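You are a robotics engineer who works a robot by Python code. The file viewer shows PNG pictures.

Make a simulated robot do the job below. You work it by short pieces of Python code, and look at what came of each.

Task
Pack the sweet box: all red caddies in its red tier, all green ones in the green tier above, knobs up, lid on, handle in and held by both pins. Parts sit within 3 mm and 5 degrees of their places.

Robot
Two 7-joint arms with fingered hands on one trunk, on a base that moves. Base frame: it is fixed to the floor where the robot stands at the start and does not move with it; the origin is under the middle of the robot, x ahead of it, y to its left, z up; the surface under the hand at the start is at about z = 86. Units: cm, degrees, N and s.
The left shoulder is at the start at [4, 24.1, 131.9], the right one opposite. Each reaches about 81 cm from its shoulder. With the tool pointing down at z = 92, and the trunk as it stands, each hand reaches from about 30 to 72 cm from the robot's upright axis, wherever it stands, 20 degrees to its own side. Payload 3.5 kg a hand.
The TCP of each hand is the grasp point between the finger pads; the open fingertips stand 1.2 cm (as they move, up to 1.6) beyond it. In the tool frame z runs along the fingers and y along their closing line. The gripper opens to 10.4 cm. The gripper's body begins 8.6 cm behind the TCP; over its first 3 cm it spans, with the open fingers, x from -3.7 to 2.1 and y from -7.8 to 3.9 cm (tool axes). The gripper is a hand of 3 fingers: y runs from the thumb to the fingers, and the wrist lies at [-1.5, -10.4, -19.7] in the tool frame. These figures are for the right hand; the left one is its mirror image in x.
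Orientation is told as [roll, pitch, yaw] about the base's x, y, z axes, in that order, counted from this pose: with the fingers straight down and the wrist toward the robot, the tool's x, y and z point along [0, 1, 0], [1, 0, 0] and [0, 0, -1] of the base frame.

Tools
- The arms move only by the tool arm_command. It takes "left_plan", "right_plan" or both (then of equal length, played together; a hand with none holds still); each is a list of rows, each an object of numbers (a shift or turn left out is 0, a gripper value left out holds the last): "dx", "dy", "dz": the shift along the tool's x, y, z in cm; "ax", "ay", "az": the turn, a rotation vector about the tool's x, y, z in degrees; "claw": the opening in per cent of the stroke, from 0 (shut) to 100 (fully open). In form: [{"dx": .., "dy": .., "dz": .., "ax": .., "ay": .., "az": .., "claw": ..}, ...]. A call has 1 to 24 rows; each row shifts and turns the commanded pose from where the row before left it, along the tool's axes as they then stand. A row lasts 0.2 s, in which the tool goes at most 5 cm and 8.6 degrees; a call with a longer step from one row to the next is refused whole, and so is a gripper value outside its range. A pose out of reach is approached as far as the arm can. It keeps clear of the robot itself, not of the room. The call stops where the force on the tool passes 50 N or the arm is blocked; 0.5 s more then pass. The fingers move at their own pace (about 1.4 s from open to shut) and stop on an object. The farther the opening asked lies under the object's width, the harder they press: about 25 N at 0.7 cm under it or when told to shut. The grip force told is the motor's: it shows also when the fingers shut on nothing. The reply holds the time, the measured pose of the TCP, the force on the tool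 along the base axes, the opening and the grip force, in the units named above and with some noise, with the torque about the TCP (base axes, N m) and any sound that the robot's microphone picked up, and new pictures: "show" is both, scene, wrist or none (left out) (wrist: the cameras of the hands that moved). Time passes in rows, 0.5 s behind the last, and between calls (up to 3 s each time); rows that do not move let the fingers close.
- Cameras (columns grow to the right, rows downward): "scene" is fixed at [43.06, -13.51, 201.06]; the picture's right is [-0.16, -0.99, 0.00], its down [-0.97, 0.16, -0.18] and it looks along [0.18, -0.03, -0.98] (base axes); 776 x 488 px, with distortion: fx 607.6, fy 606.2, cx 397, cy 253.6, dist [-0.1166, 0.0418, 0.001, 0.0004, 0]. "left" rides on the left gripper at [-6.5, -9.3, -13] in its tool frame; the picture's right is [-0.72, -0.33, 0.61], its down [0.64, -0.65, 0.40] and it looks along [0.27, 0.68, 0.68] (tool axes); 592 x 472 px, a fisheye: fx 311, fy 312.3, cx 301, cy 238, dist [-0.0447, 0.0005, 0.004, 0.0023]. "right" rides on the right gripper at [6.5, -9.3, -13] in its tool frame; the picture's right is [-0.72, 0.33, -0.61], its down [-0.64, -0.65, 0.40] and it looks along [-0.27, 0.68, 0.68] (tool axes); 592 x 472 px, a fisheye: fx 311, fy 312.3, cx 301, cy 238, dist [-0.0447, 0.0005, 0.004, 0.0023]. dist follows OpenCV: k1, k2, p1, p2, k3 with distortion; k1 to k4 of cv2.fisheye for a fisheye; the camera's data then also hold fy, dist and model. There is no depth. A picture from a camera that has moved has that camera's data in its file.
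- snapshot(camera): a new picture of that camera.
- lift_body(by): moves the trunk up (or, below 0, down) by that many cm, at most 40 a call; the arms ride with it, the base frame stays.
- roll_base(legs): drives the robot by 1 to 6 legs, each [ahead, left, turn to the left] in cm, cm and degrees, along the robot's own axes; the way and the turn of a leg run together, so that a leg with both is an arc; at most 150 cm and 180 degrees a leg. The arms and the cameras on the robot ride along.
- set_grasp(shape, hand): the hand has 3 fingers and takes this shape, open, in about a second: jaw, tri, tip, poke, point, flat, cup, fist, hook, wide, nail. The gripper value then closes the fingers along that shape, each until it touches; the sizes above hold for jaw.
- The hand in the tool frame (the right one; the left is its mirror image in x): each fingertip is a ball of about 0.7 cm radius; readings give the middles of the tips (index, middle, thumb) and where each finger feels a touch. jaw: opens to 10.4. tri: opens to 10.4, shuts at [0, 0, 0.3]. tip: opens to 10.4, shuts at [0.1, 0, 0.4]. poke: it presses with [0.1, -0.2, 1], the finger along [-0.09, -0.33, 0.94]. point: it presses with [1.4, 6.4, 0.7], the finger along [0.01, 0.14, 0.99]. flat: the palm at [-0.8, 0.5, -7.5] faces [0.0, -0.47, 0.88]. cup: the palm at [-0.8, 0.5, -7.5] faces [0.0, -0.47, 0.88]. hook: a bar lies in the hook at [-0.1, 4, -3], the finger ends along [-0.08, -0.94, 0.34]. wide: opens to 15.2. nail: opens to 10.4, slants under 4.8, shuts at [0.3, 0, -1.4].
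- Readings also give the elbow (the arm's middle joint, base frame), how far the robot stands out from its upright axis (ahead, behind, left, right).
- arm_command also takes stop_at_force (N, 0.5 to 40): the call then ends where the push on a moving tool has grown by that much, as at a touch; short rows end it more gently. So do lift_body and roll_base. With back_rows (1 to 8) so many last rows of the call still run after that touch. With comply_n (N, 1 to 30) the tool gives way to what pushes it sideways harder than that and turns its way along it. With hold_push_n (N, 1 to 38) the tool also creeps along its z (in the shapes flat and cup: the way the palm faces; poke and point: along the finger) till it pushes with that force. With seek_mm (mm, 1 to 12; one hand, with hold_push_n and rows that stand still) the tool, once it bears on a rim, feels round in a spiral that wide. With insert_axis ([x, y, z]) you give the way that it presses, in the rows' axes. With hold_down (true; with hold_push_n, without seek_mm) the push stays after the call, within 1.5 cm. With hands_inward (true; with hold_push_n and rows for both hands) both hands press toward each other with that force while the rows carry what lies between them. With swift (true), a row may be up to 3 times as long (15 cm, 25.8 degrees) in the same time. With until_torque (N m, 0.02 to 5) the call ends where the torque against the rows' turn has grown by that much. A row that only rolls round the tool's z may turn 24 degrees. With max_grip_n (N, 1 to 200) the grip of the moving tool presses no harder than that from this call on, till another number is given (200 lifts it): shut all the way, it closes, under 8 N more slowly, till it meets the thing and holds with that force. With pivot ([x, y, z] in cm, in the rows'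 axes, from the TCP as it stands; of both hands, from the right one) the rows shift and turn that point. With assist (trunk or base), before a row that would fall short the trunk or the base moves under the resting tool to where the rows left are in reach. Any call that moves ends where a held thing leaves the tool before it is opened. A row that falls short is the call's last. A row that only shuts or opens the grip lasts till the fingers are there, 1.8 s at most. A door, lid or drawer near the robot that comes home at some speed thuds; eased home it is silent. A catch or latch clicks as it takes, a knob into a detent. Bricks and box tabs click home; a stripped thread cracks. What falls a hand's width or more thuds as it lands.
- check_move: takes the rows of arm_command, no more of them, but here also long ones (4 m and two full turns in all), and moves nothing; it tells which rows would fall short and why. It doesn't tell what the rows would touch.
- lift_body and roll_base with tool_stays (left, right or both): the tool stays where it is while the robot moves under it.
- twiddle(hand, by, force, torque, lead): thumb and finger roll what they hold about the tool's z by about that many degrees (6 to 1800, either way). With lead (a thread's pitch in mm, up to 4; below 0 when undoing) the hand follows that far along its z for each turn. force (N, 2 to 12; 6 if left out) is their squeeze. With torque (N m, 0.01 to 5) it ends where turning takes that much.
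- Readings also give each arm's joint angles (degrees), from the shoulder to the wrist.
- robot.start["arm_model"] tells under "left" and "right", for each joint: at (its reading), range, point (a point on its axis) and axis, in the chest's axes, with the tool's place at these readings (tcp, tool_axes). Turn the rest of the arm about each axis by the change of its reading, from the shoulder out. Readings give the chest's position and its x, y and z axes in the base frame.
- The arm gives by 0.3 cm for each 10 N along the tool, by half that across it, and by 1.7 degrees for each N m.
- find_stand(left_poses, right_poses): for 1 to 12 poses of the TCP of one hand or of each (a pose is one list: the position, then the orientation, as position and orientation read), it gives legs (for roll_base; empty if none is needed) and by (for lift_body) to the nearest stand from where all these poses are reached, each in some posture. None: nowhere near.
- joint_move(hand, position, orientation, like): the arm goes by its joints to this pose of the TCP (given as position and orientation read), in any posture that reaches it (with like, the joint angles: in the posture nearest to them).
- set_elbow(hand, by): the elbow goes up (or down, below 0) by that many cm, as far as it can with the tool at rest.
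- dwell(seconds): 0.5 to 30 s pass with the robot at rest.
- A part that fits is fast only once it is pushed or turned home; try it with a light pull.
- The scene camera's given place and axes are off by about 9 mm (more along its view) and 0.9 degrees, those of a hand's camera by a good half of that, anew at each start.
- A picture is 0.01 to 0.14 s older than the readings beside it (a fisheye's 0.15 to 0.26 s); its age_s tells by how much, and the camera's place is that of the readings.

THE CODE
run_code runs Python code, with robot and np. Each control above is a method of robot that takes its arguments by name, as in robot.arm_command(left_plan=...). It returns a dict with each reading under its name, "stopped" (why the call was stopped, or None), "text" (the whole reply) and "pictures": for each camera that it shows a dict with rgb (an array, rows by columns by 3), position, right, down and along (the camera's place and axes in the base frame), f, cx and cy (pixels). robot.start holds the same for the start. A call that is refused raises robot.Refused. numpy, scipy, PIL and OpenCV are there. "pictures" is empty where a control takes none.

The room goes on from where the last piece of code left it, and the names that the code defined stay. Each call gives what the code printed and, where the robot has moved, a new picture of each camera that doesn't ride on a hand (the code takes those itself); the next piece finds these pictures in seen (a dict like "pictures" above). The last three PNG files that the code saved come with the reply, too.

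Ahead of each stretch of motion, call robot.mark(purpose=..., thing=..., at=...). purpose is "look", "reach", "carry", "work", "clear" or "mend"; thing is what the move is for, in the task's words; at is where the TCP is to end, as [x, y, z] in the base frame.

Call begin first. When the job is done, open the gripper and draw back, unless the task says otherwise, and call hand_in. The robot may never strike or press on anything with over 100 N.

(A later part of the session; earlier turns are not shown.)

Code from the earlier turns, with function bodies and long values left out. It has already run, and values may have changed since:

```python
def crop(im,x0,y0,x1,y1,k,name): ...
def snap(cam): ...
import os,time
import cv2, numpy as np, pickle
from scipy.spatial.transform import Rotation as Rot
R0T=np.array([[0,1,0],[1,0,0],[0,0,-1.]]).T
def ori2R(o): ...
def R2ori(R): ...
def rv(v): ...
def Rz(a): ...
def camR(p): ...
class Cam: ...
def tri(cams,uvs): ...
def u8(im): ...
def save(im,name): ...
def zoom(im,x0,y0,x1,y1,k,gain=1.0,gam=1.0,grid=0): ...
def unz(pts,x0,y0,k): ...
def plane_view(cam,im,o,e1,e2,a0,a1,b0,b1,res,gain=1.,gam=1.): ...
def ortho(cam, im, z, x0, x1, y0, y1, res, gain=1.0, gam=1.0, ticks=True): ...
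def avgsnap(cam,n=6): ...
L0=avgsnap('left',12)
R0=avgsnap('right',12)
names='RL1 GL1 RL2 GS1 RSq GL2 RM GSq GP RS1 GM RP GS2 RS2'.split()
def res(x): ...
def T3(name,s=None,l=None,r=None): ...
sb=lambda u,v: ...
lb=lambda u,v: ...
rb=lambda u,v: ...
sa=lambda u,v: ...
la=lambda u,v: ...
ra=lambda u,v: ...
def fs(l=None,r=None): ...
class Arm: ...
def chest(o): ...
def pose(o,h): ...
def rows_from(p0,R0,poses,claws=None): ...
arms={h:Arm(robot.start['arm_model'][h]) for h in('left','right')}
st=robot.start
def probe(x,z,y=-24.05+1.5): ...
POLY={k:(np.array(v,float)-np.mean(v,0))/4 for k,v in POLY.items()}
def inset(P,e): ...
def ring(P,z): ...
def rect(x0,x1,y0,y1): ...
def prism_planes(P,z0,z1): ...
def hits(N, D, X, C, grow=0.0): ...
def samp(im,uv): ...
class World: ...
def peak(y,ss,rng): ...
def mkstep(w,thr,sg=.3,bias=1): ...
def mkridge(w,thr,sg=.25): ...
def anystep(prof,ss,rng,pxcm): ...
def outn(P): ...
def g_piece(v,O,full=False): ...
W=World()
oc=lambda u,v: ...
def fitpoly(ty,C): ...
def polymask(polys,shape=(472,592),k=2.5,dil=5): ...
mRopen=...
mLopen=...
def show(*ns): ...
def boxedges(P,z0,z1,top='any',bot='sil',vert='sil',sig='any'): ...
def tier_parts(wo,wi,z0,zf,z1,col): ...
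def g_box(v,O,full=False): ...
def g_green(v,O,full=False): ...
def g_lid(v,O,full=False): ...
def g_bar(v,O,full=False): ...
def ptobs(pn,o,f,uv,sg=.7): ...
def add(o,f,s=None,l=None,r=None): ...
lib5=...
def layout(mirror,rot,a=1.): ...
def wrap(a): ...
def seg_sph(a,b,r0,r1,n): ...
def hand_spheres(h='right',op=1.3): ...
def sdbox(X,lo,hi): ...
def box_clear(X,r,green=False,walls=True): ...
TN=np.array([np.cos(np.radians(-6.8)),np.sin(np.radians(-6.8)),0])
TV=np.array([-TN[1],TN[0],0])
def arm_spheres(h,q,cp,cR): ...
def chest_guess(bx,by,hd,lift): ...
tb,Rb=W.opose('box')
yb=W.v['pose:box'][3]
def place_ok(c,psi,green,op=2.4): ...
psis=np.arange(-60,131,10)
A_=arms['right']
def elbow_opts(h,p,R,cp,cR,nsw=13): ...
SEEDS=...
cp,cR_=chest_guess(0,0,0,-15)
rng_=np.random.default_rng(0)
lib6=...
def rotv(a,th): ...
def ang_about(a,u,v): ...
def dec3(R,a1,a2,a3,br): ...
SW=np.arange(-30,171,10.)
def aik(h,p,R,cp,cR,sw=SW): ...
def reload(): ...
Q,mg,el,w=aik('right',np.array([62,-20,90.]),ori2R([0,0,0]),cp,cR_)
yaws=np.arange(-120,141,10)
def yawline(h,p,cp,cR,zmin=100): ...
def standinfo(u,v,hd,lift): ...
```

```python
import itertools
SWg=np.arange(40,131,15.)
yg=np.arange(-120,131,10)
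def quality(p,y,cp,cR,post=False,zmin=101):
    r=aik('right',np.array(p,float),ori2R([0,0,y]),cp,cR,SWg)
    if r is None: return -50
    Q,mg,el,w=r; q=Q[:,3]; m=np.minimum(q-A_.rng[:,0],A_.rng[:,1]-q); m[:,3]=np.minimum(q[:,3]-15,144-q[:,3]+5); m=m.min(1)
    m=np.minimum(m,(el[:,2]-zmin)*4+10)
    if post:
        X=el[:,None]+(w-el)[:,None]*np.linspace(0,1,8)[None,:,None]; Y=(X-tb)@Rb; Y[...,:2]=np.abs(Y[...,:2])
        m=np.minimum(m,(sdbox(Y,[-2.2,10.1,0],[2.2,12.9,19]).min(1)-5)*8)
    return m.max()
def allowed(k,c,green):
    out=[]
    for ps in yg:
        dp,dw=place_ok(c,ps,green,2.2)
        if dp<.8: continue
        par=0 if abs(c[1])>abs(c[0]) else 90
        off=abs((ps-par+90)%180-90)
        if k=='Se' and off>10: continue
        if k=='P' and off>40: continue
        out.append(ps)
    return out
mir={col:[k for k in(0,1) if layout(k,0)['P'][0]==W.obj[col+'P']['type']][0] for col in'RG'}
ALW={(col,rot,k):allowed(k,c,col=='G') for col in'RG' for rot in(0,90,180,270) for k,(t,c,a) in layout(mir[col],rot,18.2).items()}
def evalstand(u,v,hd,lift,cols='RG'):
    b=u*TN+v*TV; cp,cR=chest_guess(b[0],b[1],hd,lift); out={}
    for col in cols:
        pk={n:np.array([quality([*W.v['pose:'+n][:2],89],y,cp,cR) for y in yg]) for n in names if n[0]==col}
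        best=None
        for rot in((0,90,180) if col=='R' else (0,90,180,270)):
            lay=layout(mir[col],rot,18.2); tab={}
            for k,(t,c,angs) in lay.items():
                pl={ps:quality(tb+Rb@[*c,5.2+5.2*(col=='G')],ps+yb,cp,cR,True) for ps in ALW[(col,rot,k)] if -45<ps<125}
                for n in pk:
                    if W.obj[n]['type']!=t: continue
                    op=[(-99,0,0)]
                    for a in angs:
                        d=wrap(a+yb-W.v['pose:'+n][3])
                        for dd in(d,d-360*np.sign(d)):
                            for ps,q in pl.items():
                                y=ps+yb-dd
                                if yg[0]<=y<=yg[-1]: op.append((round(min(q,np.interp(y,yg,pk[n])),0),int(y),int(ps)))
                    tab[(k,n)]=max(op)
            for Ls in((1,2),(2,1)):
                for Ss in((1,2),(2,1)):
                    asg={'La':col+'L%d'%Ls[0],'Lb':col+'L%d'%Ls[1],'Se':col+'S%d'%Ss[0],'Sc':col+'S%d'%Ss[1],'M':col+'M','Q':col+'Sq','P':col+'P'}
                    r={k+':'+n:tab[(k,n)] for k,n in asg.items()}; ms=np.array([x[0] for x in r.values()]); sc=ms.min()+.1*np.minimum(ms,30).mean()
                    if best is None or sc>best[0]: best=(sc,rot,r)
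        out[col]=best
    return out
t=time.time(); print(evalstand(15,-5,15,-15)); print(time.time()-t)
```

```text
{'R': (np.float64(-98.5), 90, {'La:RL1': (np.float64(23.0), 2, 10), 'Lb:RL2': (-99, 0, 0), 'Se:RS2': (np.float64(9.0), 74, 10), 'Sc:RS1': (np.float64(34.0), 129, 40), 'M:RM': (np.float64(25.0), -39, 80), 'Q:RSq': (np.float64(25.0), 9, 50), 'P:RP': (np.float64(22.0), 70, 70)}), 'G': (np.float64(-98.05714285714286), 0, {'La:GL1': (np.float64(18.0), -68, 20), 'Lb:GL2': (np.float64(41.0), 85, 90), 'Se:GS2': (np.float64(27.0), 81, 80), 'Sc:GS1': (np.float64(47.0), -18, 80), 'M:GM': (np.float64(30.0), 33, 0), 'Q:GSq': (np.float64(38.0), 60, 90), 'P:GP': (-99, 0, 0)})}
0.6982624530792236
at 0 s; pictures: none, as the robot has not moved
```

```python
lib5=lib5.replace("S+=seg_sph((-.6,1.5,-9),(-1.2,-4,-11.5),2.7,3.2,4)+[(-1.5,-6.3,-14.2,4.0),(-1.5,-8.3,-17,3.9),(-1.5,-10.4,-19.7,4.6)]",
 "S+=seg_sph((-.5,1.4,-9),(-1.0,-3.8,-11.3),2.5,2.8,4)+[(-1.5,-6.3,-14.2,3.4),(-1.5,-8.3,-17,3.4),(-1.5,-10.4,-19.7,4.2)]").replace("(6.8,-10,-13.7,2.0)","(6.8,-10,-13.7,1.8)")
open('lib5.py','w').write(lib5); reload()
def allowed(k,c,green):
    out=[]
    for ps in yg:
        dp,dw=place_ok(c,ps,green,2.2)
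        if dp<(.2 if (abs(c[1])>6 and abs(c[0])<3) else .8): continue
        par=0 if abs(c[1])>abs(c[0]) else 90
        off=abs((ps-par+90)%180-90)
        if k=='Se' and off>10: continue
        if k=='P' and off>40: continue
        out.append(ps)
    return out
ALW={(col,rot,k):allowed(k,c,col=='G') for col in'RG' for rot in(0,90,180,270) for k,(t,c,a) in layout(mir[col],rot,18.2).items()}
for k,v in ALW.items():
    if len(v)<12: print(k,layout(mir[k[0]],k[1],18.2)[k[2]][1],[int(a) for a in v])
RES={}
t=time.time()
for u in(12,16):
  for v in(-10,-2,6):
    for hd in(0,15,30):
      for lift in(-12,-20,-27):
        RES[(u,v,hd,lift)]=evalstand(u,v,hd,lift)
print(time.time()-t)
fmt=lambda b:'%.0f rot%d '%(b[0],b[1])+' '.join('%s(%d|%d>%d)'%(k,*x) for k,x in b[2].items())
for key in(lambda r:r['R'][0],lambda r:r['G'][0],lambda r:min(r['R'][0],r['G'][0])):
    print()
    for s in sorted(RES,key=lambda s:-key(RES[s]))[:5]: print(s,'\n   R',fmt(RES[s]['R']),'\n   G',fmt(RES[s]['G']))
```

```text
('R', 0, 'La') [ 0.   -6.07] [-20, -10, 0]
('R', 0, 'Se') [ 7.58 -4.55] [-100, -90, -80, 100]
('R', 0, 'P') [-2.27  6.82] [-40, -30, -20, -10, 0, 10, 20]
('R', 90, 'Lb') [-0.   -6.07] [-20, -10, 0]
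('R', 90, 'Q') [0.   4.55] [-40, -30, -20, -10, 0, 10, 20, 30, 40, 50, 60]
('R', 90, 'Se') [4.55 7.58] [10]
('R', 90, 'P') [-6.83 -2.27] [-120, -110, -100, -60, -50, 50, 60, 70, 80]
('R', 180, 'La') [0.   6.07] [-30, -20, -10, 0, 10, 20, 30]
('R', 180, 'Se') [-7.58  4.55] [-80, 80, 90, 100]
('R', 180, 'Sc') [-0.   -3.03] [-120, -110, -100, -90, -80, -30, -20, -10, 0, 10, 20]
('R', 180, 'P') [ 2.27 -6.83] []
('R', 270, 'Lb') [0.   6.07] [-30, -20, -10, 0, 10, 20, 30]
('R', 270, 'Q') [-0.   -4.55] [-120, -40, -30, -20, -10, 0, 10]
('R', 270, 'Se') [-4.55 -7.58] []
('R', 270, 'Sc') [ 3.03 -0.  ] [-120, -70, -10, 0, 10, 20, 30, 40, 50]
('R', 270, 'P') [6.83 2.27] [-120, -110, -100, 50, 60, 70, 80, 120, 130]
('G', 0, 'La') [0.   6.07] [-30, -20, -10, 0, 10, 20, 30]
('G', 0, 'Se') [7.58 4.55] [-100, -90, -80, 80, 90, 100]
('G', 0, 'P') [-2.27 -6.82] [0, 10, 20, 30]
('G', 90, 'Lb') [-0.   -6.07] [-20, -10, 0, 10, 20, 30]
('G', 90, 'Se') [-4.55  7.58] [-10]
('G', 180, 'La') [-0.   -6.07] [-20, -10, 0, 10, 20, 30]
('G', 180, 'Se') [-7.58 -4.55] [-100, -90, -80, 80, 90, 100]
('G', 180, 'P') [2.28 6.82] [-10, 0, 10, 20, 30, 40]
('G', 270, 'Lb') [0.   6.07] [-30, -20, -10, 0, 10, 20, 30]
('G', 270, 'Q') [-0.   -4.55] [-120, -40, -30, -20, -10, 0, 10, 20, 30, 40, 130]
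('G', 270, 'Se') [ 4.55 -7.58] []
38.658562898635864

(12, -10, 30, -12) 
   R 25 rot90 La:RL1(29|-7>0) Lb:RL2(28|-18>-10) Se:RS2(22|74>10) Sc:RS1(38|119>30) M:RM(29|-39>80) Q:RSq(35|-10>30) P:RP(23|70>70) 
   G 25 rot0 La:GL1(34|-58>30) Lb:GL2(48|75>80) Se:GS2(31|91>90) Sc:GS1(52|21>120) M:GM(22|43>10) Q:GSq(47|70>100) P:GP(26|-43>30)
(12, -2, 30, -12) 
   R 24 rot90 La:RL1(27|-7>0) Lb:RL2(25|-28>-20) Se:RS2(21|74>10) Sc:RS1(34|119>30) M:RM(27|0>120) Q:RSq(38|-20>20) P:RP(26|70>70) 
   G 26 rot0 La:GL1(28|-58>30) Lb:GL2(36|85>90) Se:GS2(25|91>90) Sc:GS1(52|21>120) M:GM(28|33>0) Q:GSq(42|90>120) P:GP(23|-63>10)
(12, -2, 15, -20) 
   R 21 rot90 La:RL1(27|-7>0) Lb:RL2(28|-18>-10) Se:RS2(18|74>10) Sc:RS1(32|109>20) M:RM(28|-39>80) Q:RSq(31|0>40) P:RP(25|70>70) 
   G 26 rot0 La:GL1(24|-58>30) Lb:GL2(41|75>80) Se:GS2(28|91>90) Sc:GS1(41|21>120) M:GM(25|43>10) Q:GSq(39|90>30) P:GP(23|-53>20)
(16, -10, 30, -12) 
   R 21 rot90 La:RL1(29|-7>0) Lb:RL2(28|-8>0) Se:RS2(19|74>10) Sc:RS1(38|119>30) M:RM(25|0>120) Q:RSq(33|-10>30) P:RP(18|80>80) 
   G 21 rot0 La:GL1(32|-58>30) Lb:GL2(45|85>90) Se:GS2(28|101>100) Sc:GS1(55|21>120) M:GM(18|43>10) Q:GSq(45|90>120) P:GP(21|106>0)
(16, -2, 15, -20) 
   R 21 rot90 La:RL1(27|-7>0) Lb:RL2(29|-8>0) Se:RS2(18|74>10) Sc:RS1(33|119>30) M:RM(25|-39>80) Q:RSq(29|0>40) P:RP(20|80>80) 
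   G 18 rot0 La:GL1(27|-58>30) Lb:GL2(38|85>90) Se:GS2(19|101>100) Sc:GS1(40|21>120) M:GM(22|43>10) Q:GSq(39|90>30) P:GP(16|106>0)

(16, -2, 15, -12) 
   R 18 rot90 La:RL1(27|2>10) Lb:RL2(29|-8>0) Se:RS2(15|74>10) Sc:RS1(37|129>40) M:RM(28|-39>80) Q:RSq(30|0>40) P:RP(25|70>70) 
   G 29 rot0 La:GL1(26|-58>30) Lb:GL2(43|85>90) Se:GS2(33|81>80) Sc:GS1(49|1>100) M:GM(34|43>10) Q:GSq(43|60>90) P:GP(30|-43>30)
(12, -2, 30, -12) 
   R 24 rot90 La:RL1(27|-7>0) Lb:RL2(25|-28>-20) Se:RS2(21|74>10) Sc:RS1(34|119>30) M:RM(27|0>120) Q:RSq(38|-20>20) P:RP(26|70>70) 
   G 26 rot0 La:GL1(28|-58>30) Lb:GL2(36|85>90) Se:GS2(25|91>90) Sc:GS1(52|21>120) M:GM(28|33>0) Q:GSq(42|90>120) P:GP(23|-63>10)
(12, -2, 15, -20) 
   R 21 rot90 La:RL1(27|-7>0) Lb:RL2(28|-18>-10) Se:RS2(18|74>10) Sc:RS1(32|109>20) M:RM(28|-39>80) Q:RSq(31|0>40) P:RP(25|70>70) 
   G 26 rot0 La:GL1(24|-58>30) Lb:GL2(41|75>80) Se:GS2(28|91>90) Sc:GS1(41|21>120) M:GM(25|43>10) Q:GSq(39|90>30) P:GP(23|-53>20)
(12, -10, 30, -12) 
   R 25 rot90 La:RL1(29|-7>0) Lb:RL2(28|-18>-10) Se:RS2(22|74>10) Sc:RS1(38|119>30) M:RM(29|-39>80) Q:RSq(35|-10>30) P:RP(23|70>70) 
   G 25 rot0 La:GL1(34|-58>30) Lb:GL2(48|75>80) Se:GS2(31|91>90) Sc:GS1(52|21>120) M:GM(22|43>10) Q:GSq(47|70>100) P:GP(26|-43>30)
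(16, 6, 0, -27) 
   R 11 rot90 La:RL1(22|12>20) Lb:RL2(23|-28>-20) Se:RS2(9|74>10) Sc:RS1(27|109>20) M:RM(25|-39>80) Q:RSq(25|0>40) P:RP(25|70>70) 
   G 22 rot0 La:GL1(21|-58>30) Lb:GL2(33|65>70) Se:GS2(26|81>80) Sc:GS1(38|-38>60) M:GM(19|43>10) Q:GSq(27|90>120) P:GP(24|-53>20)

(12, -10, 30, -12) 
   R 25 rot90 La:RL1(29|-7>0) Lb:RL2(28|-18>-10) Se:RS2(22|74>10) Sc:RS1(38|119>30) M:RM(29|-39>80) Q:RSq(35|-10>30) P:RP(23|70>70) 
   G 25 rot0 La:GL1(34|-58>30) Lb:GL2(48|75>80) Se:GS2(31|91>90) Sc:GS1(52|21>120) M:GM(22|43>10) Q:GSq(47|70>100) P:GP(26|-43>30)
(12, -2, 30, -12) 
   R 24 rot90 La:RL1(27|-7>0) Lb:RL2(25|-28>-20) Se:RS2(21|74>10) Sc:RS1(34|119>30) M:RM(27|0>120) Q:RSq(38|-20>20) P:RP(26|70>70) 
   G 26 rot0 La:GL1(28|-58>30) Lb:GL2(36|85>90) Se:GS2(25|91>90) Sc:GS1(52|21>120) M:GM(28|33>0) Q:GSq(42|90>120) P:GP(23|-63>10)
(12, -2, 15, -20) 
   R 21 rot90 La:RL1(27|-7>0) Lb:RL2(28|-18>-10) Se:RS2(18|74>10) Sc:RS1(32|109>20) M:RM(28|-39>80) Q:RSq(31|0>40) P:RP(25|70>70) 
   G 26 rot0 La:GL1(24|-58>30) Lb:GL2(41|75>80) Se:GS2(28|91>90) Sc:GS1(41|21>120) M:GM(25|43>10) Q:GSq(39|90>30) P:GP(23|-53>20)
(16, -10, 30, -12) 
   R 21 rot90 La:RL1(29|-7>0) Lb:RL2(28|-8>0) Se:RS2(19|74>10) Sc:RS1(38|119>30) M:RM(25|0>120) Q:RSq(33|-10>30) P:RP(18|80>80) 
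   G 21 rot0 La:GL1(32|-58>30) Lb:GL2(45|85>90) Se:GS2(28|101>100) Sc:GS1(55|21>120) M:GM(18|43>10) Q:GSq(45|90>120) P:GP(21|106>0)
(16, -2, 30, -12) 
   R 20 rot90 La:RL1(27|-7>0) Lb:RL2(25|-18>-10) Se:RS2(17|74>10) Sc:RS1(29|119>30) M:RM(25|-19>100) Q:RSq(30|-20>20) P:RP(22|80>80) 
   G 21 rot90 La:GL1(42|-58>120) Lb:GL2(19|-64>30) Se:GS1(22|71>-10) Sc:GS2(22|91>90) M:GM(25|43>100) Q:GSq(37|100>40) P:GP(24|66>50)
at 0 s; pictures: none, as the robot has not moved
```

```python
lib7 = r'''
from scipy.spatial.transform import Slerp
from scipy.ndimage import gaussian_filter1d as gf1
def P_(p,yaw=0,pitch=0,roll=0):
    """pose: tool leaned by pitch/roll in its own heading, then yawed"""
    return np.array(p,float),Rz(yaw)@rv([0,pitch,0])@rv([roll,0,0])@R0T
def path(way,vmax=4.0,wmax=7.6,blend=2.5,ease=2.,nmin=1,vend=None):
    """way: list of (p,R) or (p,None: turn shared along the way); rounded corners, eased ends"""
    ps=np.array([w[0] for w in way],float); L=np.r_[0,np.cumsum(np.linalg.norm(np.diff(ps,axis=0),axis=1)+1e-6)]
    ki=[i for i,w in enumerate(way) if w[1] is not None]; sl=Slerp(L[ki],Rot.from_matrix([way[i][1] for i in ki]))
    N=600; s=np.linspace(0,L[-1],N); X=np.stack([np.interp(s,L,ps[:,k]) for k in range(3)],1)
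    if blend>0 and len(way)>2:
        sg=blend/2/(L[-1]/N); n=min(N-1,int(4*sg)+1)
        Xe=np.r_[2*X[0]-X[n:0:-1],X,2*X[-1]-X[-2:-n-2:-1]]; X=gf1(Xe,sg,axis=0,mode='nearest')[n:n+N]; X[0]=ps[0];X[-1]=ps[-1]
    Rs=sl(np.clip(s,0,L[-1])); dp=np.linalg.norm(np.diff(X,axis=0),axis=1); da=np.degrees((Rs[:-1].inv()*Rs[1:]).magnitude())
    T=np.r_[0,np.cumsum(np.maximum(dp/vmax,da/wmax)+1e-9)]
    for n in range(nmin,200):
        k=np.arange(n)+.5; v=np.minimum(1,np.minimum(k,n-k)/ease) if ease>0 else np.ones(n)
        if v.sum()>=T[-1]: break
    tt=np.cumsum(v)/v.sum()*T[-1]; u=np.interp(tt,T,s); Rr=sl(np.clip(u,0,L[-1])).as_matrix()
    return [(np.array([np.interp(a,s,X[:,k]) for k in range(3)]),r) for a,r in zip(u,Rr)]
'''
open('lib7.py','w').write(lib7)
def reload():
    for f in('lib','lib2','lib3','lib4','lib5','lib6','lib7'): exec(open(f+'.py').read(),globals())
    W.__class__=World
reload()
CMD={h:pose(st,h) for h in('left','right')}; LAST=dict(st); LOG=[]
def note(o,hands=('right',),brief=False):
    LAST.update({k:v for k,v in o.items() if k!='pictures'}); LOG.append({k:v for k,v in o.items() if k!='pictures'})
    for h in hands:
        p,R=pose(o,h); cp_,cR2=CMD[h]
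        print(h,'t',o['clock'],'pos',p,'ori',o[h+'_orientation'],'err',p-cp_,np.degrees(Rot.from_matrix(R@cR2.T).as_rotvec()),'F',o[h+'_force'],'T',o[h+'_ft_torque'],'open',o[h+'_opening'],'grip',o[h+'_grip_force'])
        if not brief: print('   q',o[h+'_joint angles'],'elbow',o[h+'_elbow'],'tips',o[h+'_fingertips'])
    known=set(st.keys())
    for k in o:
        if k not in known: print('   ',k,':',o[k])
    if o['stopped']: print('   STOPPED:',o['stopped'])
def check(h,poses,start=None):
    p,R=start or CMD[h]; o=robot.check_move(**{h+'_plan':rows_from(p,R,poses[:24])}); print('check:',o['text'].split('\n')[0][:420]); return o
def run(h,poses,claws=None,brief=False,**kw):
    assert len(poses)<=24,len(poses)
    o=robot.arm_command(**{h+'_plan':rows_from(*CMD[h],poses,claws)},**kw)
    CMD[h]=poses[-1]; note(o,(h,),brief)
    if o['stopped']: CMD[h]=pose(o,h)
    return o
pl=path([CMD['left'],([44,18,123],None),P_([36,38,123],15)],vmax=4.5,blend=8)
print(len(pl)); check('left',pl)
for stand in((13,-3,22,-14),(13,-4,25,-13)):
    r=evalstand(*stand); print(stand,'\n',fmt(r['R']),'\n',fmt(r['G']))
```

```text
13
check: every row is in reach
(13, -3, 22, -14) 
 27 rot90 La:RL1(30|-7>0) Lb:RL2(29|-18>-10) Se:RS2(25|74>10) Sc:RS1(36|119>30) M:RM(29|-39>80) Q:RSq(34|-10>30) P:RP(24|70>70) 
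 29 rot0 La:GL1(30|-58>30) Lb:GL2(41|85>90) Se:GS2(28|81>80) Sc:GS1(52|11>110) M:GM(26|43>10) Q:GSq(49|70>100) P:GP(26|-43>30)
(13, -4, 25, -13) 
 27 rot90 La:RL1(29|-7>0) Lb:RL2(28|-18>-10) Se:RS2(24|74>10) Sc:RS1(37|119>30) M:RM(28|0>120) Q:RSq(35|-20>20) P:RP(24|70>70) 
 27 rot0 La:GL1(33|-58>30) Lb:GL2(42|85>90) Se:GS2(30|81>80) Sc:GS1(52|11>110) M:GM(24|43>10) Q:GSq(51|80>110) P:GP(27|-43>30)
at 0 s; pictures: scene
```

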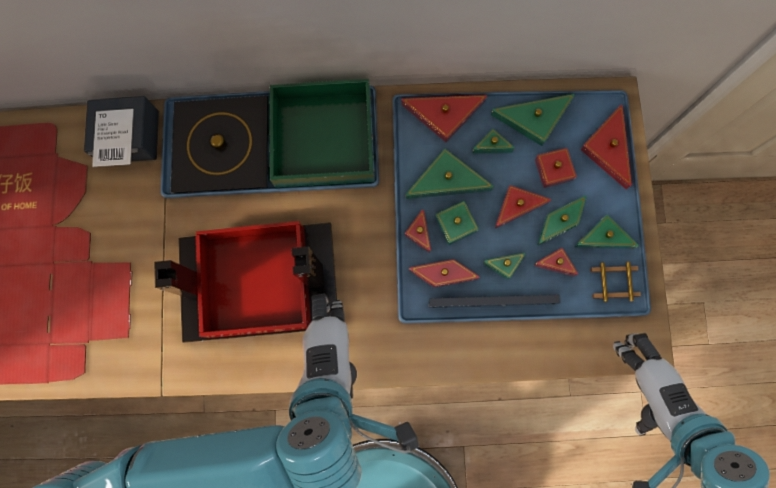

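```python
robot.mark(purpose='clear',thing='left hand out of the way of the sweet box',at=[36,38,123])
o=run('left',pl)
L1=avgsnap('left',8); S1=avgsnap('scene',8)
print(o['text'])
save(zoom(L1['rgb'],0,0,592,472,2.5),'a.png')
```

```text
left t 3.0 pos [ 35.96  38.01 122.9 ] ori [-0.3, 0.0, 14.9] err [-0.04  0.01 -0.1 ] [-0.29 -0.08 -0.1 ] F [0.8, -1.2, -0.5] T [0.0, 0.02, 0.01] open 10.36 grip 0.2
   q [98.9, 91.5, -69.7, 135.8, -102.8, 88.6, -122.5] elbow [5.65, 54.55, 133.24] tips [[-0.62, 5.81, 0.27], [1.08, 5.92, 0.52], [0.01, -5.93, 0.21]]
    left joints allow a turn about the tool's z of : [30.0, -300.0]
clock: 3.0
left_position: [35.96, 38.01, 122.9]
left_orientation: [-0.3, 0.0, 14.9]
left_force: [0.8, -1.2, -0.5]
left_ft_torque: [0.0, 0.02, 0.01]
left_opening: 10.36
left_grip_force: 0.2
left_shape: jaw
left_fingertips: [[-0.62, 5.81, 0.27], [1.08, 5.92, 0.52], [0.01, -5.93, 0.21]]
left_joint angles: [98.9, 91.5, -69.7, 135.8, -102.8, 88.6, -122.5]
left_elbow: [5.65, 54.55, 133.24]
right_position: [34.95, -44.67, 115.61]
right_orientation: [0.1, -0.1, -0.1]
right_force: [0.2, 0.0, 0.1]
right_ft_torque: [0.02, 0.0, 0.0]
right_opening: 10.35
right_grip_force: 0.0
right_shape: jaw
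right_fingertips: [[0.54, 5.83, 0.24], [-1.14, 5.98, 0.4], [0.02, -5.88, 0.23]]
right_joint angles: [3.0, 146.4, -38.9, 128.6, 34.8, 3.6, 95.7]
right_elbow: [6.06, -42.36, 156.15]
left joints allow a turn about the tool's z of: [30.0, -300.0]
trunk travel left (down, up): [-41.4, 34.0]
robot x, y, heading: [-0.1, -0.09, 0.0]
stands out: [43.3, 24.0, 60.8, 51.3]
chest position: [1.88, 0.05, 132.09]
chest axes: [[0.9985, 0.0, -0.054], [0.0, 1.0, 0.0001], [0.054, -0.0001, 0.9985]]
at 3 s; pictures: scene, a.png
```

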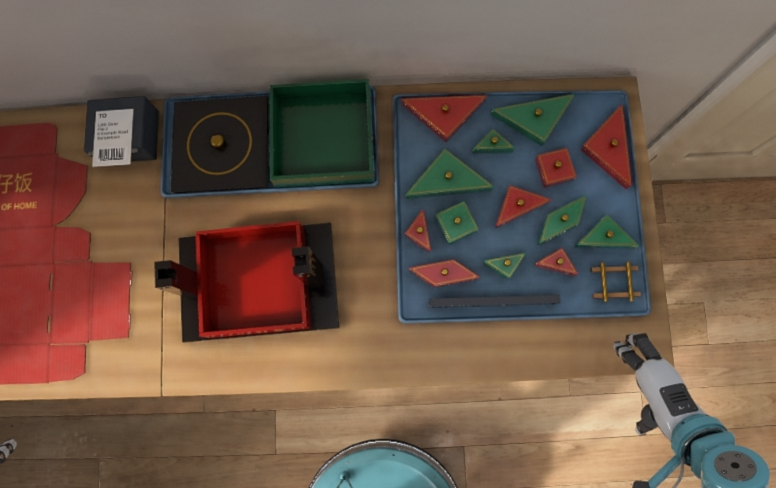

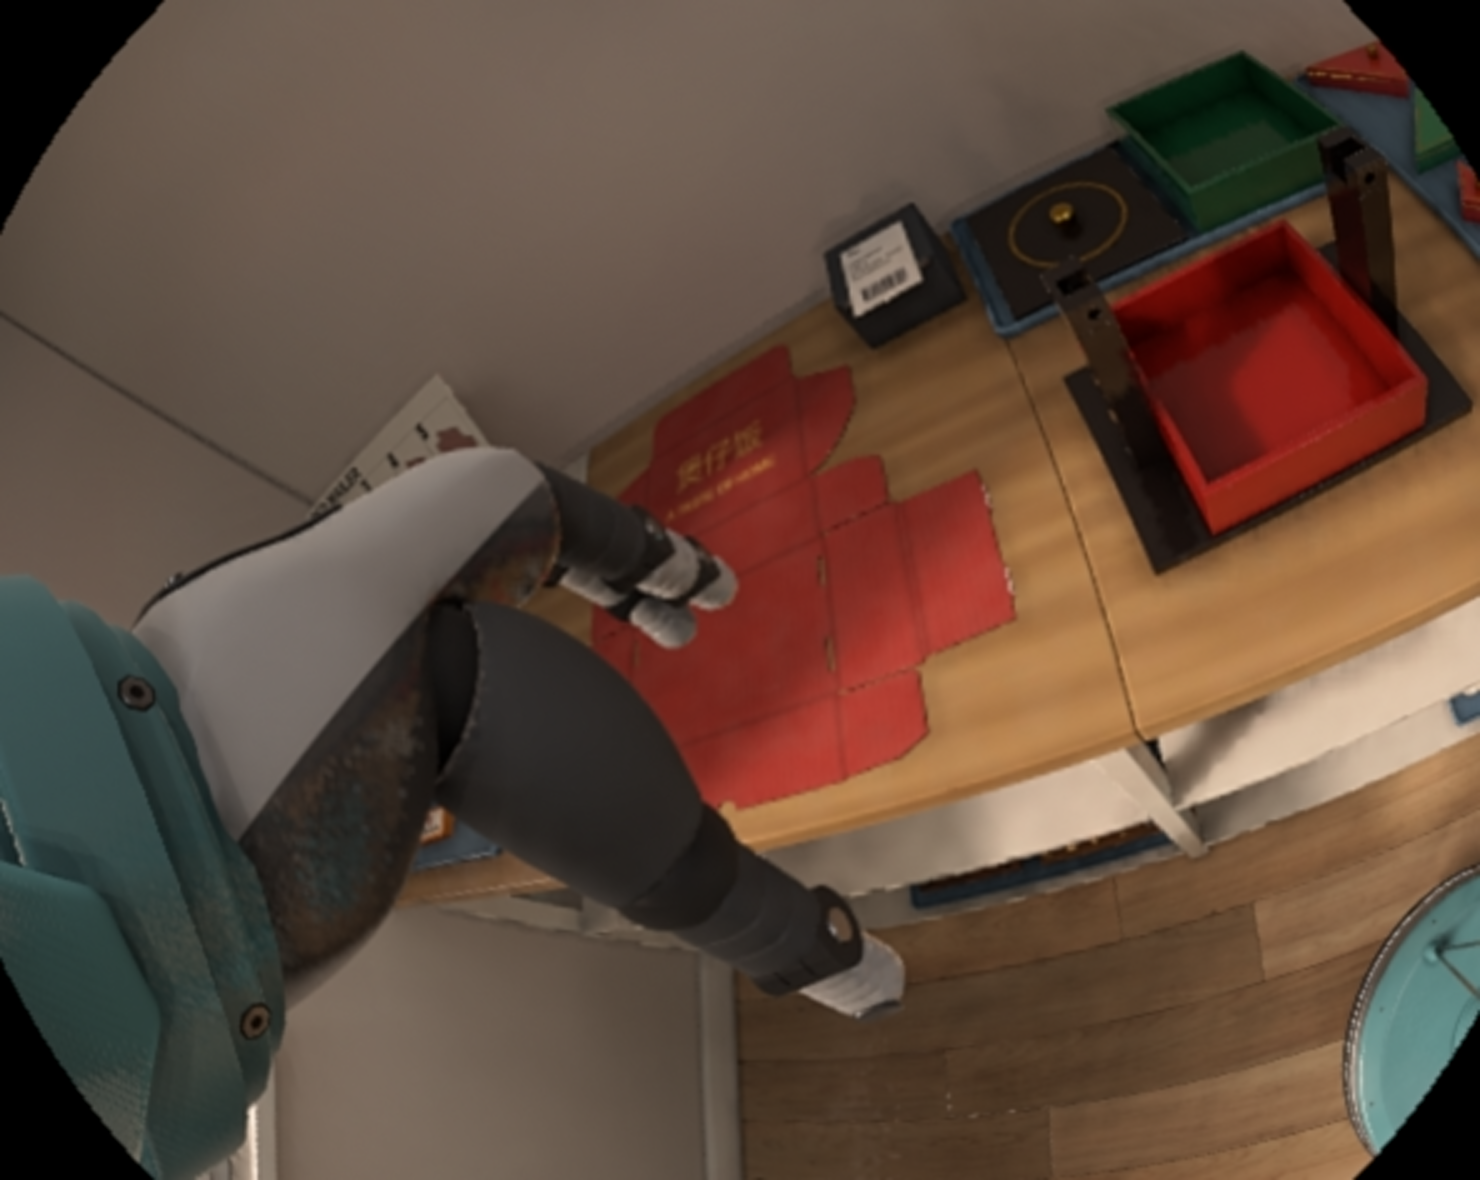

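```python
def camtool(p,o,h):
    tp,tR=pose(o,h); return tR.T@(np.array(p['position'])-tp), tR.T@camR(p)
a0,B0=camtool(L0,st,'left'); a1,B1=camtool(L1,o,'left'); print(a0,a1,np.degrees(Rot.from_matrix(B0.T@B1).as_rotvec())); print(camtool(R0,st,'right'))
tgt=13*TN-3*TV; hd=22; v=Rz(-hd/2)@(tgt-[-.1,-.09,0])/np.sinc(hd/360)
print(tgt,v)
robot.mark(purpose='reach',thing='large red caddy (stand at the tray)',at=[62,-33,116])
o=robot.roll_base(legs=[[float(v[0]),float(v[1]),hd]]); 
for h in CMD: CMD[h]=pose(o,h)
note(o,('left','right')); print(o['robot x, y, heading'])
R1=avgsnap('right',8); oR1=o; L2=avgsnap('left',8)
print(camtool(R1,o,'right'),camtool(L2,o,'left')[0])
save(zoom(R1['rgb'],0,0,592,472,2.5),'a.png')
```

```text
[ -6.31  -9.21 -13.05] [ -6.45  -9.17 -13.03] [ 0.08 -0.08  0.03]
(array([  6.55,  -9.29, -12.98]), array([[-0.72, -0.64, -0.27],
       [ 0.33, -0.65,  0.68],
       [-0.61,  0.4 ,  0.68]]))
[12.55 -4.52  0.  ] [11.65 -6.8   0.  ]
left t 4.9 pos [ 31.7   44.3  122.89] ori [-0.1, 0.0, 37.0] err [0. 0. 0.] [0. 0. 0.] F [0.6, -0.2, -0.2] T [0.0, -0.03, -0.03] open 10.36 grip 0.2
   q [98.9, 91.4, -69.7, 135.8, -102.9, 88.7, -122.4] elbow [-2.57, 47.8, 133.34] tips [[-0.62, 5.81, 0.27], [1.08, 5.92, 0.52], [0.01, -5.93, 0.21]]
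right t 4.9 pos [ 61.82 -32.75 115.55] ori [0.0, 0.1, 22.0] err [0. 0. 0.] [0. 0. 0.] F [0.6, 0.4, 0.0] T [0.04, 0.02, 0.03] open 10.35 grip 0.0
   q [3.0, 146.4, -38.9, 128.6, 34.8, 3.6, 95.7] elbow [34.25, -41.49, 155.96] tips [[0.54, 5.83, 0.24], [-1.14, 5.98, 0.4], [0.02, -5.88, 0.23]]
[12.38, -4.65, 22.1]
(array([  6.49,  -9.44, -13.01]), array([[-0.72, -0.64, -0.27],
       [ 0.32, -0.65,  0.69],
       [-0.61,  0.41,  0.68]])) [ -6.66  -9.27 -12.94]
at 5 s; pictures: scene, a.png
```

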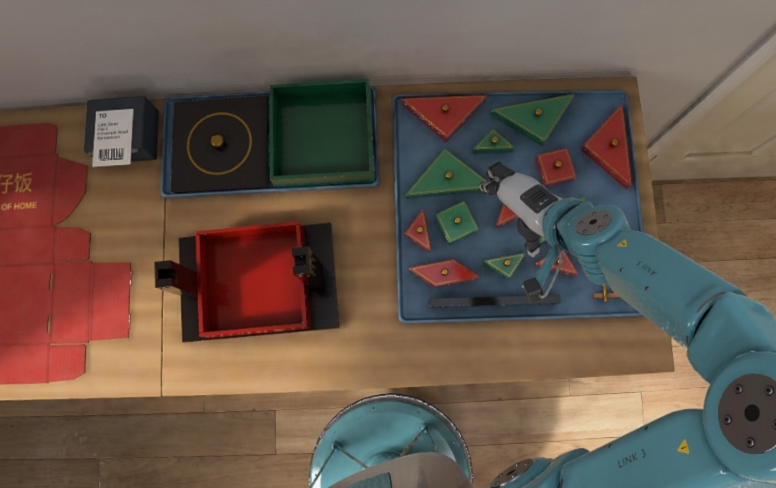

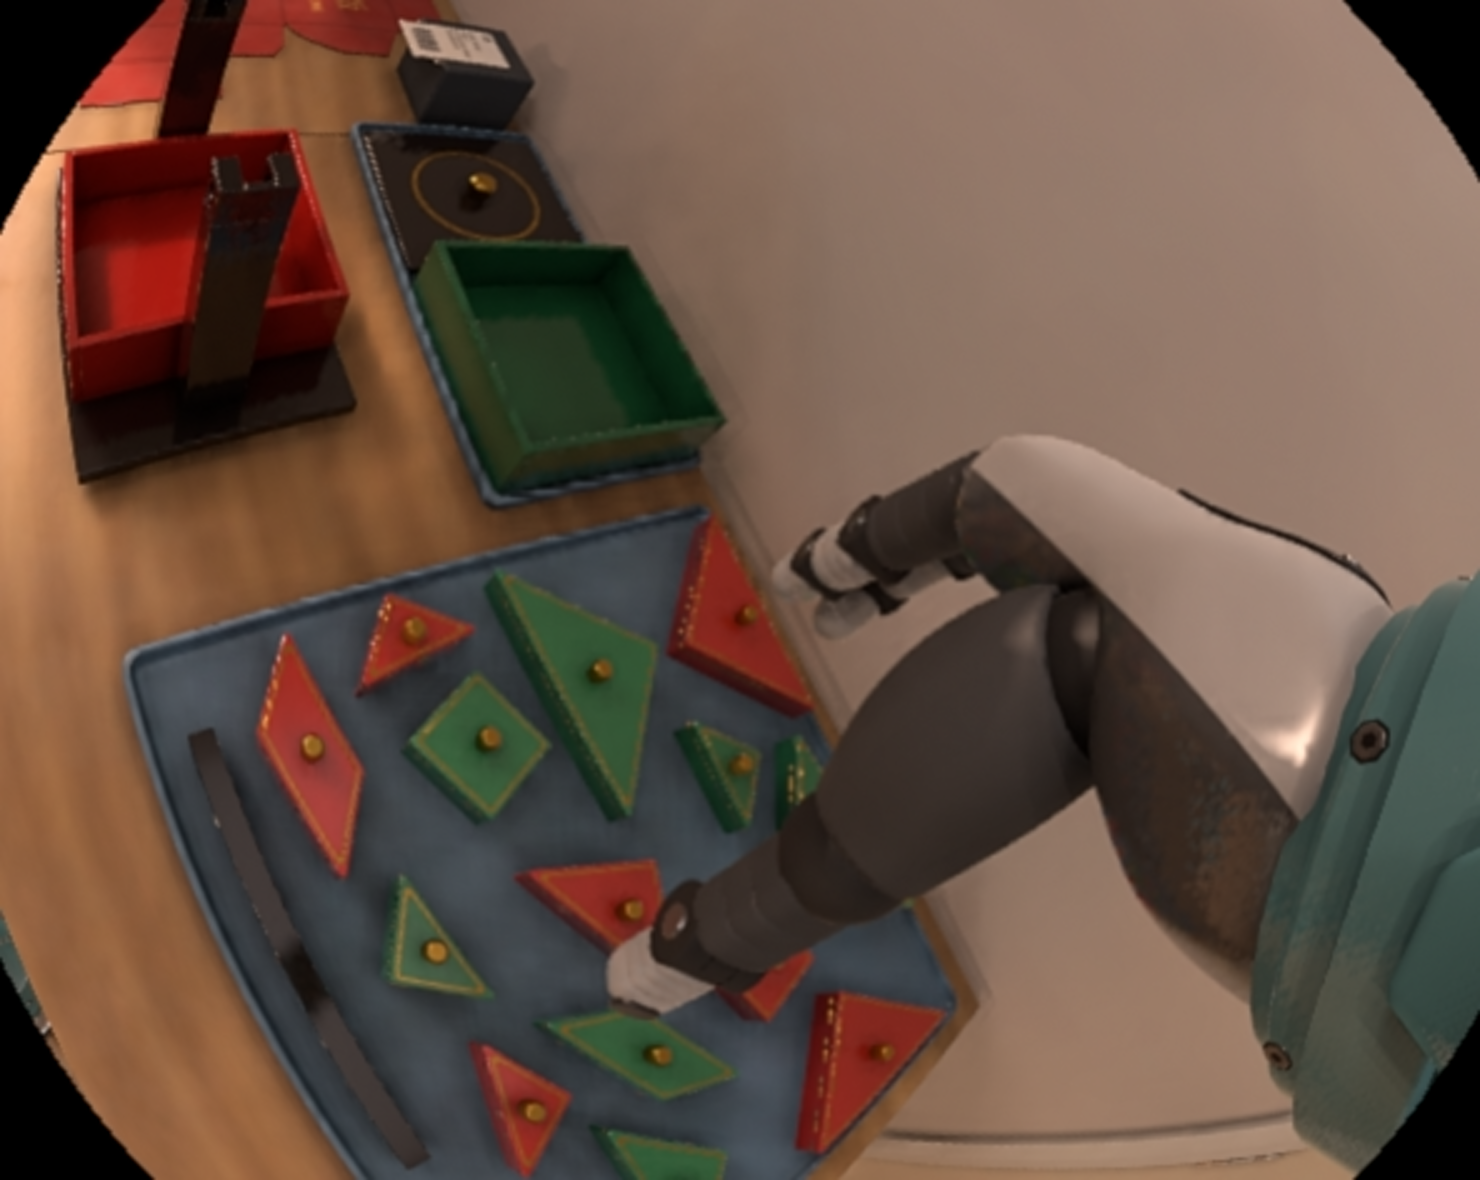

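```python
robot.mark(purpose='reach',thing='large red caddy',at=[65,-32,101.6])
o=robot.lift_body(by=-14)
for h in CMD: CMD[h]=pose(o,h)
note(o,('left','right')); print(chest(o),chest_guess(12.38,-4.65,22.1,-14))
o=robot.set_grasp(shape='tri',hand='right'); note(o)
R2=avgsnap('right',8); oR2=o; S2=avgsnap('scene',8)
print(camtool(R2,o,'right'))
save(zoom(R2['rgb'],0,0,592,472,2.5),'a.png')
```

```text
left t 7.2 pos [ 31.48  44.15 109.09] ori [-0.1, 0.0, 37.0] err [0. 0. 0.] [0. 0. 0.] F [0.2, 0.5, 0.2] T [0.03, 0.03, 0.0] open 10.36 grip 0.1
   q [65.8, 103.4, -32.7, 141.3, -96.8, 79.8, -121.1] elbow [-3.87, 46.7, 122.9] tips [[-0.62, 5.81, 0.27], [1.08, 5.92, 0.52], [0.01, -5.93, 0.21]]
right t 7.2 pos [ 61.71 -32.74 101.66] ori [0.0, 0.0, 22.0] err [0. 0. 0.] [0. 0. 0.] F [0.1, 0.5, -0.2] T [0.0, -0.04, -0.07] open 10.35 grip 0.1
   q [16.3, 146.6, -45.8, 133.5, 16.1, 3.3, 109.6] elbow [34.02, -41.32, 141.78] tips [[0.54, 5.83, 0.24], [-1.14, 5.98, 0.4], [0.02, -5.88, 0.23]]
(array([ 17.53,  -2.63, 118.17]), array([[ 0.92, -0.38,  0.14],
       [ 0.37,  0.93,  0.06],
       [-0.15,  0.  ,  0.99]])) (array([ 18.  ,  -2.37, 117.89]), array([[ 0.91, -0.38,  0.15],
       [ 0.37,  0.93,  0.06],
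       [-0.16,  0.  ,  0.99]]))
right t 8.1 pos [ 61.76 -32.69 101.62] ori [0.0, -0.1, 22.1] err [ 0.05  0.05 -0.04] [ 0.04 -0.09  0.1 ] F [0.5, 0.1, -0.4] T [0.0, -0.03, -0.01] open 10.21 grip 0.1
   q [16.2, 146.7, -45.7, 133.5, 16.3, 3.3, 109.4] elbow [34.37, -41.56, 141.83] tips [[1.02, 5.81, 0.34], [-0.92, 5.94, 0.4], [0.02, -5.88, 0.23]]
(array([  6.42,  -9.34, -13.07]), array([[-0.72, -0.64, -0.27],
       [ 0.33, -0.65,  0.68],
       [-0.61,  0.4 ,  0.68]]))
at 8 s; pictures: scene, a.png
```

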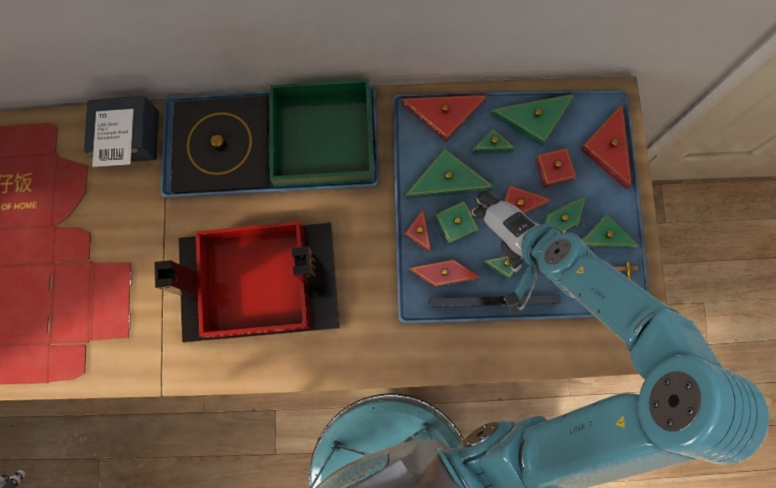

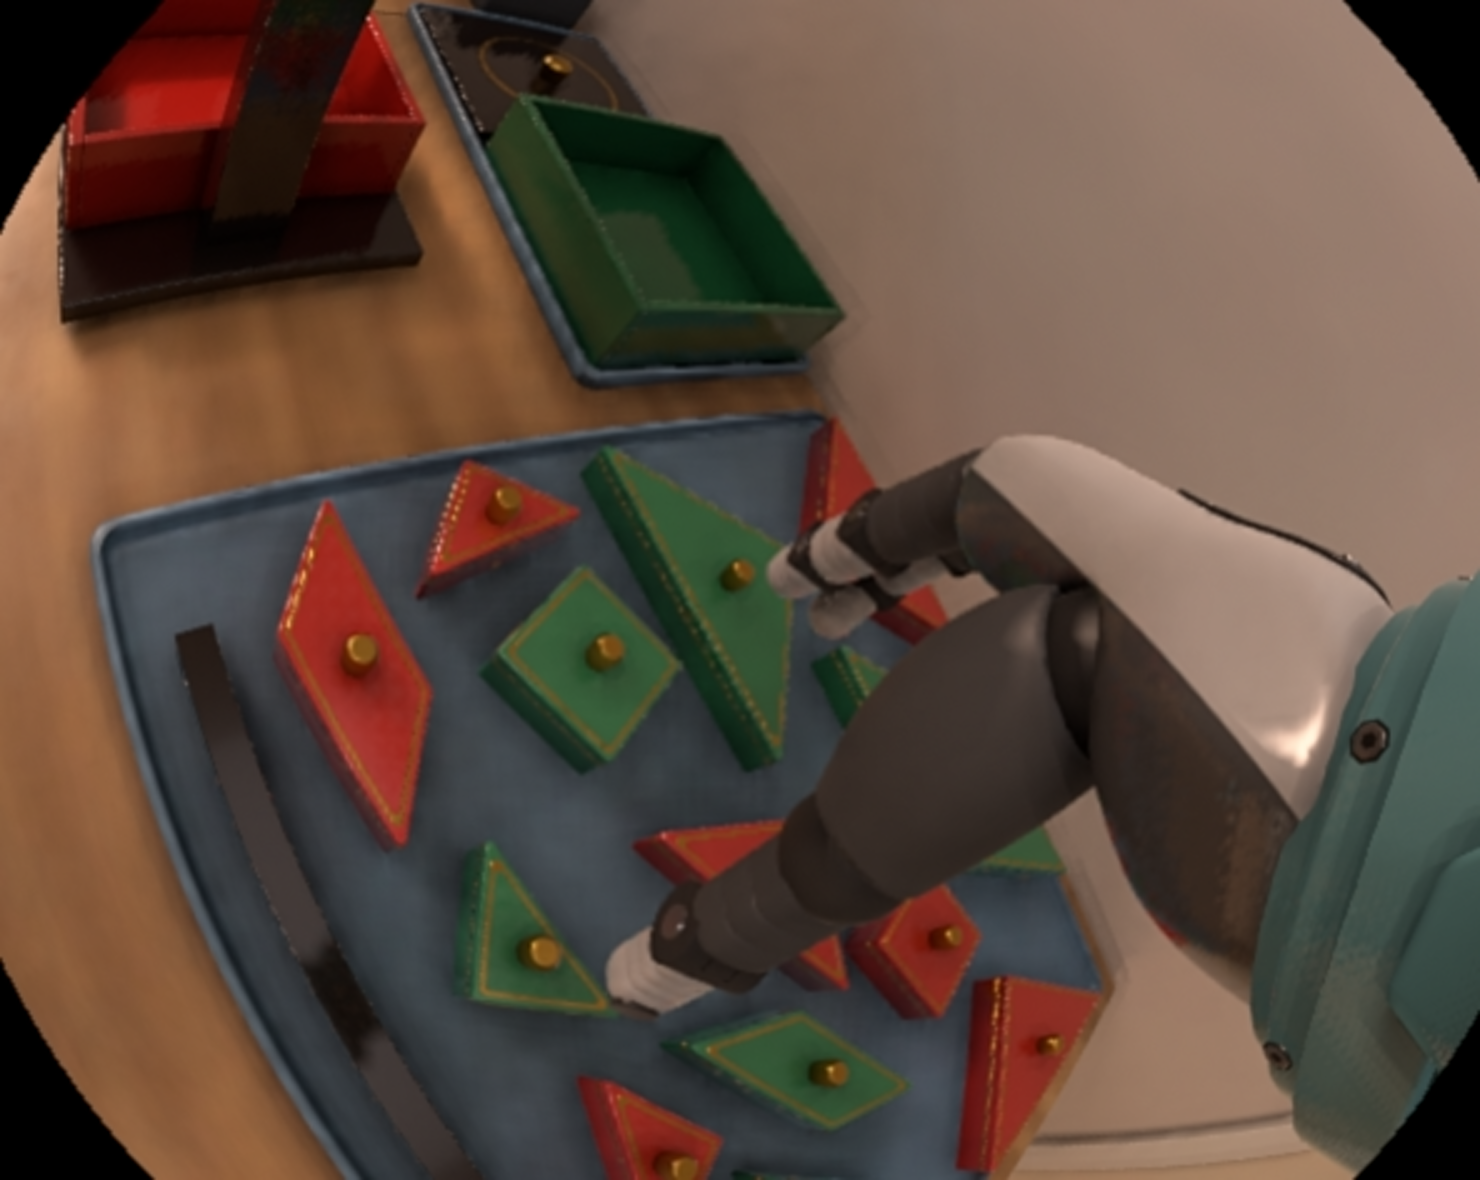

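```python
allobj=names+['box','green','lid','bar']
W.addpic('L1',L1,'left',allobj,mLopen); W.addpic('R1',R1,'right',allobj,mRopen); W.addpic('R2',R2,'right',allobj,mRopen); W.addpic('L2',L2,'left',allobj,mLopen)
W.addpic('S1',S1,'scene',allobj); 
for k in list(W.obs):
    if k[0]=='S0': del W.obs[k]
W.pic['S0']['objs']=[]
W.v['lid'][:]=[9.87,.5,1.2,6.5,1.3,3.8]; W.m['lid']=W.v['lid'].copy(); W.v['pose:lid'][:2]=[94.0,15.7]
for rng in(3,2.,1.5,1.2):
    for pn in W.pic: W.measure(pn,rng=rng)
    print(W.solve(it=2))
show('cam:scene','cam:left','cam:right','piece','ztray','ztable','tier','box','post','green','lid','bar','pose:box','pose:green','pose:lid','pose:bar',*['pic:'+p for p in W.pic if p[0]!='S'],'bias:right','bias:left','bias:scene')
save(W.draw('R2',(60,160,340,440),5),'a.png');save(W.draw('R2',(10,0,350,170),4,1.8,.7),'b.png');save(W.draw('R1',(10,0,300,210),5,1.8,.7),'c.png')
```

```text
0.6653669343810049
0.4583730306379267
0.43903649160992375
0.42914074394395396
cam:scene [ 0.07 -1.13  0.52 -0.18 -0.54  0.57] +- [0.15 0.16 0.22 0.05 0.06 0.09]
cam:left [ 0.24 -0.35 -0.27  0.09  0.34  0.36] +- [0.15 0.13 0.16 0.08 0.06 0.08]
cam:right [-0.33 -0.06  0.05  0.32  0.14 -0.48] +- [0.16 0.15 0.17 0.07 0.06 0.08]
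piece [18.18  0.07  0.35  2.55] +- [0.05 0.01 0.01 0.01]
ztray [85.74] +- [0.22]
ztable [85.47] +- [0.22]
tier [9.84 9.1 ] +- [0.02 0.02]
box [ 1.16  6.39  1.6  10.16 15.01] +- [0.03 0.03 0.3  0.02 0.03]
post [10.07 12.86  2.15 18.73  0.82 12.3  16.6 ] +- [0.02 0.02 0.01 0.04 0.02 0.04 0.3 ]
green [0.49 5.71 1.1 ] +- [0.03 0.02 0.2 ]
lid [9.73 0.44 1.19 6.47 1.3  3.8 ] +- [0.02 0.04 0.04 0.02 0.2  0.5 ]
bar [ 0.75 12.24  2.15] +- [0.01 0.03 0.04]
pose:box [64.46 11.34  0.   -4.23  0.    0.  ] +- [0.14 0.14 0.   0.09 0.   0.  ]
pose:green [91.09 -5.53  0.   -6.74  0.    0.  ] +- [0.18 0.17 0.   0.11 0.   0.  ]
pose:lid [93.6  15.32  0.   -7.17  0.    0.  ] +- [0.19 0.17 0.   0.16 0.   0.  ]
pose:bar [ 53.02 -32.52   0.    -8.45   0.     0.  ] +- [0.14 0.15 0.   0.11 0.   0.  ]
pic:L0 [-0.04  0.01 -0.02 -0.08  0.08 -0.08] +- [0.04 0.04 0.04 0.05 0.06 0.05]
pic:R0 [ 0.02  0.01 -0.05 -0.01 -0.06 -0.  ] +- [0.03 0.03 0.03 0.05 0.05 0.05]
pic:L1 [ 0.07 -0.05  0.02  0.04  0.01  0.15] +- [0.04 0.03 0.04 0.05 0.05 0.05]
pic:R1 [ 0.    0.   -0.09  0.05  0.04 -0.05] +- [0.03 0.03 0.03 0.05 0.05 0.05]
pic:R2 [-0.03 -0.01  0.15 -0.01  0.02  0.02] +- [0.03 0.03 0.03 0.05 0.05 0.05]
pic:L2 [-0.03  0.03 -0.    0.05 -0.07 -0.05] +- [0.04 0.04 0.04 0.06 0.06 0.06]
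bias:right [-0.41] +- [0.03]
bias:left [-0.36] +- [0.03]
bias:scene [-0.29] +- [0.03]
at 8 s; pictures: a.png, b.png, c.png
```

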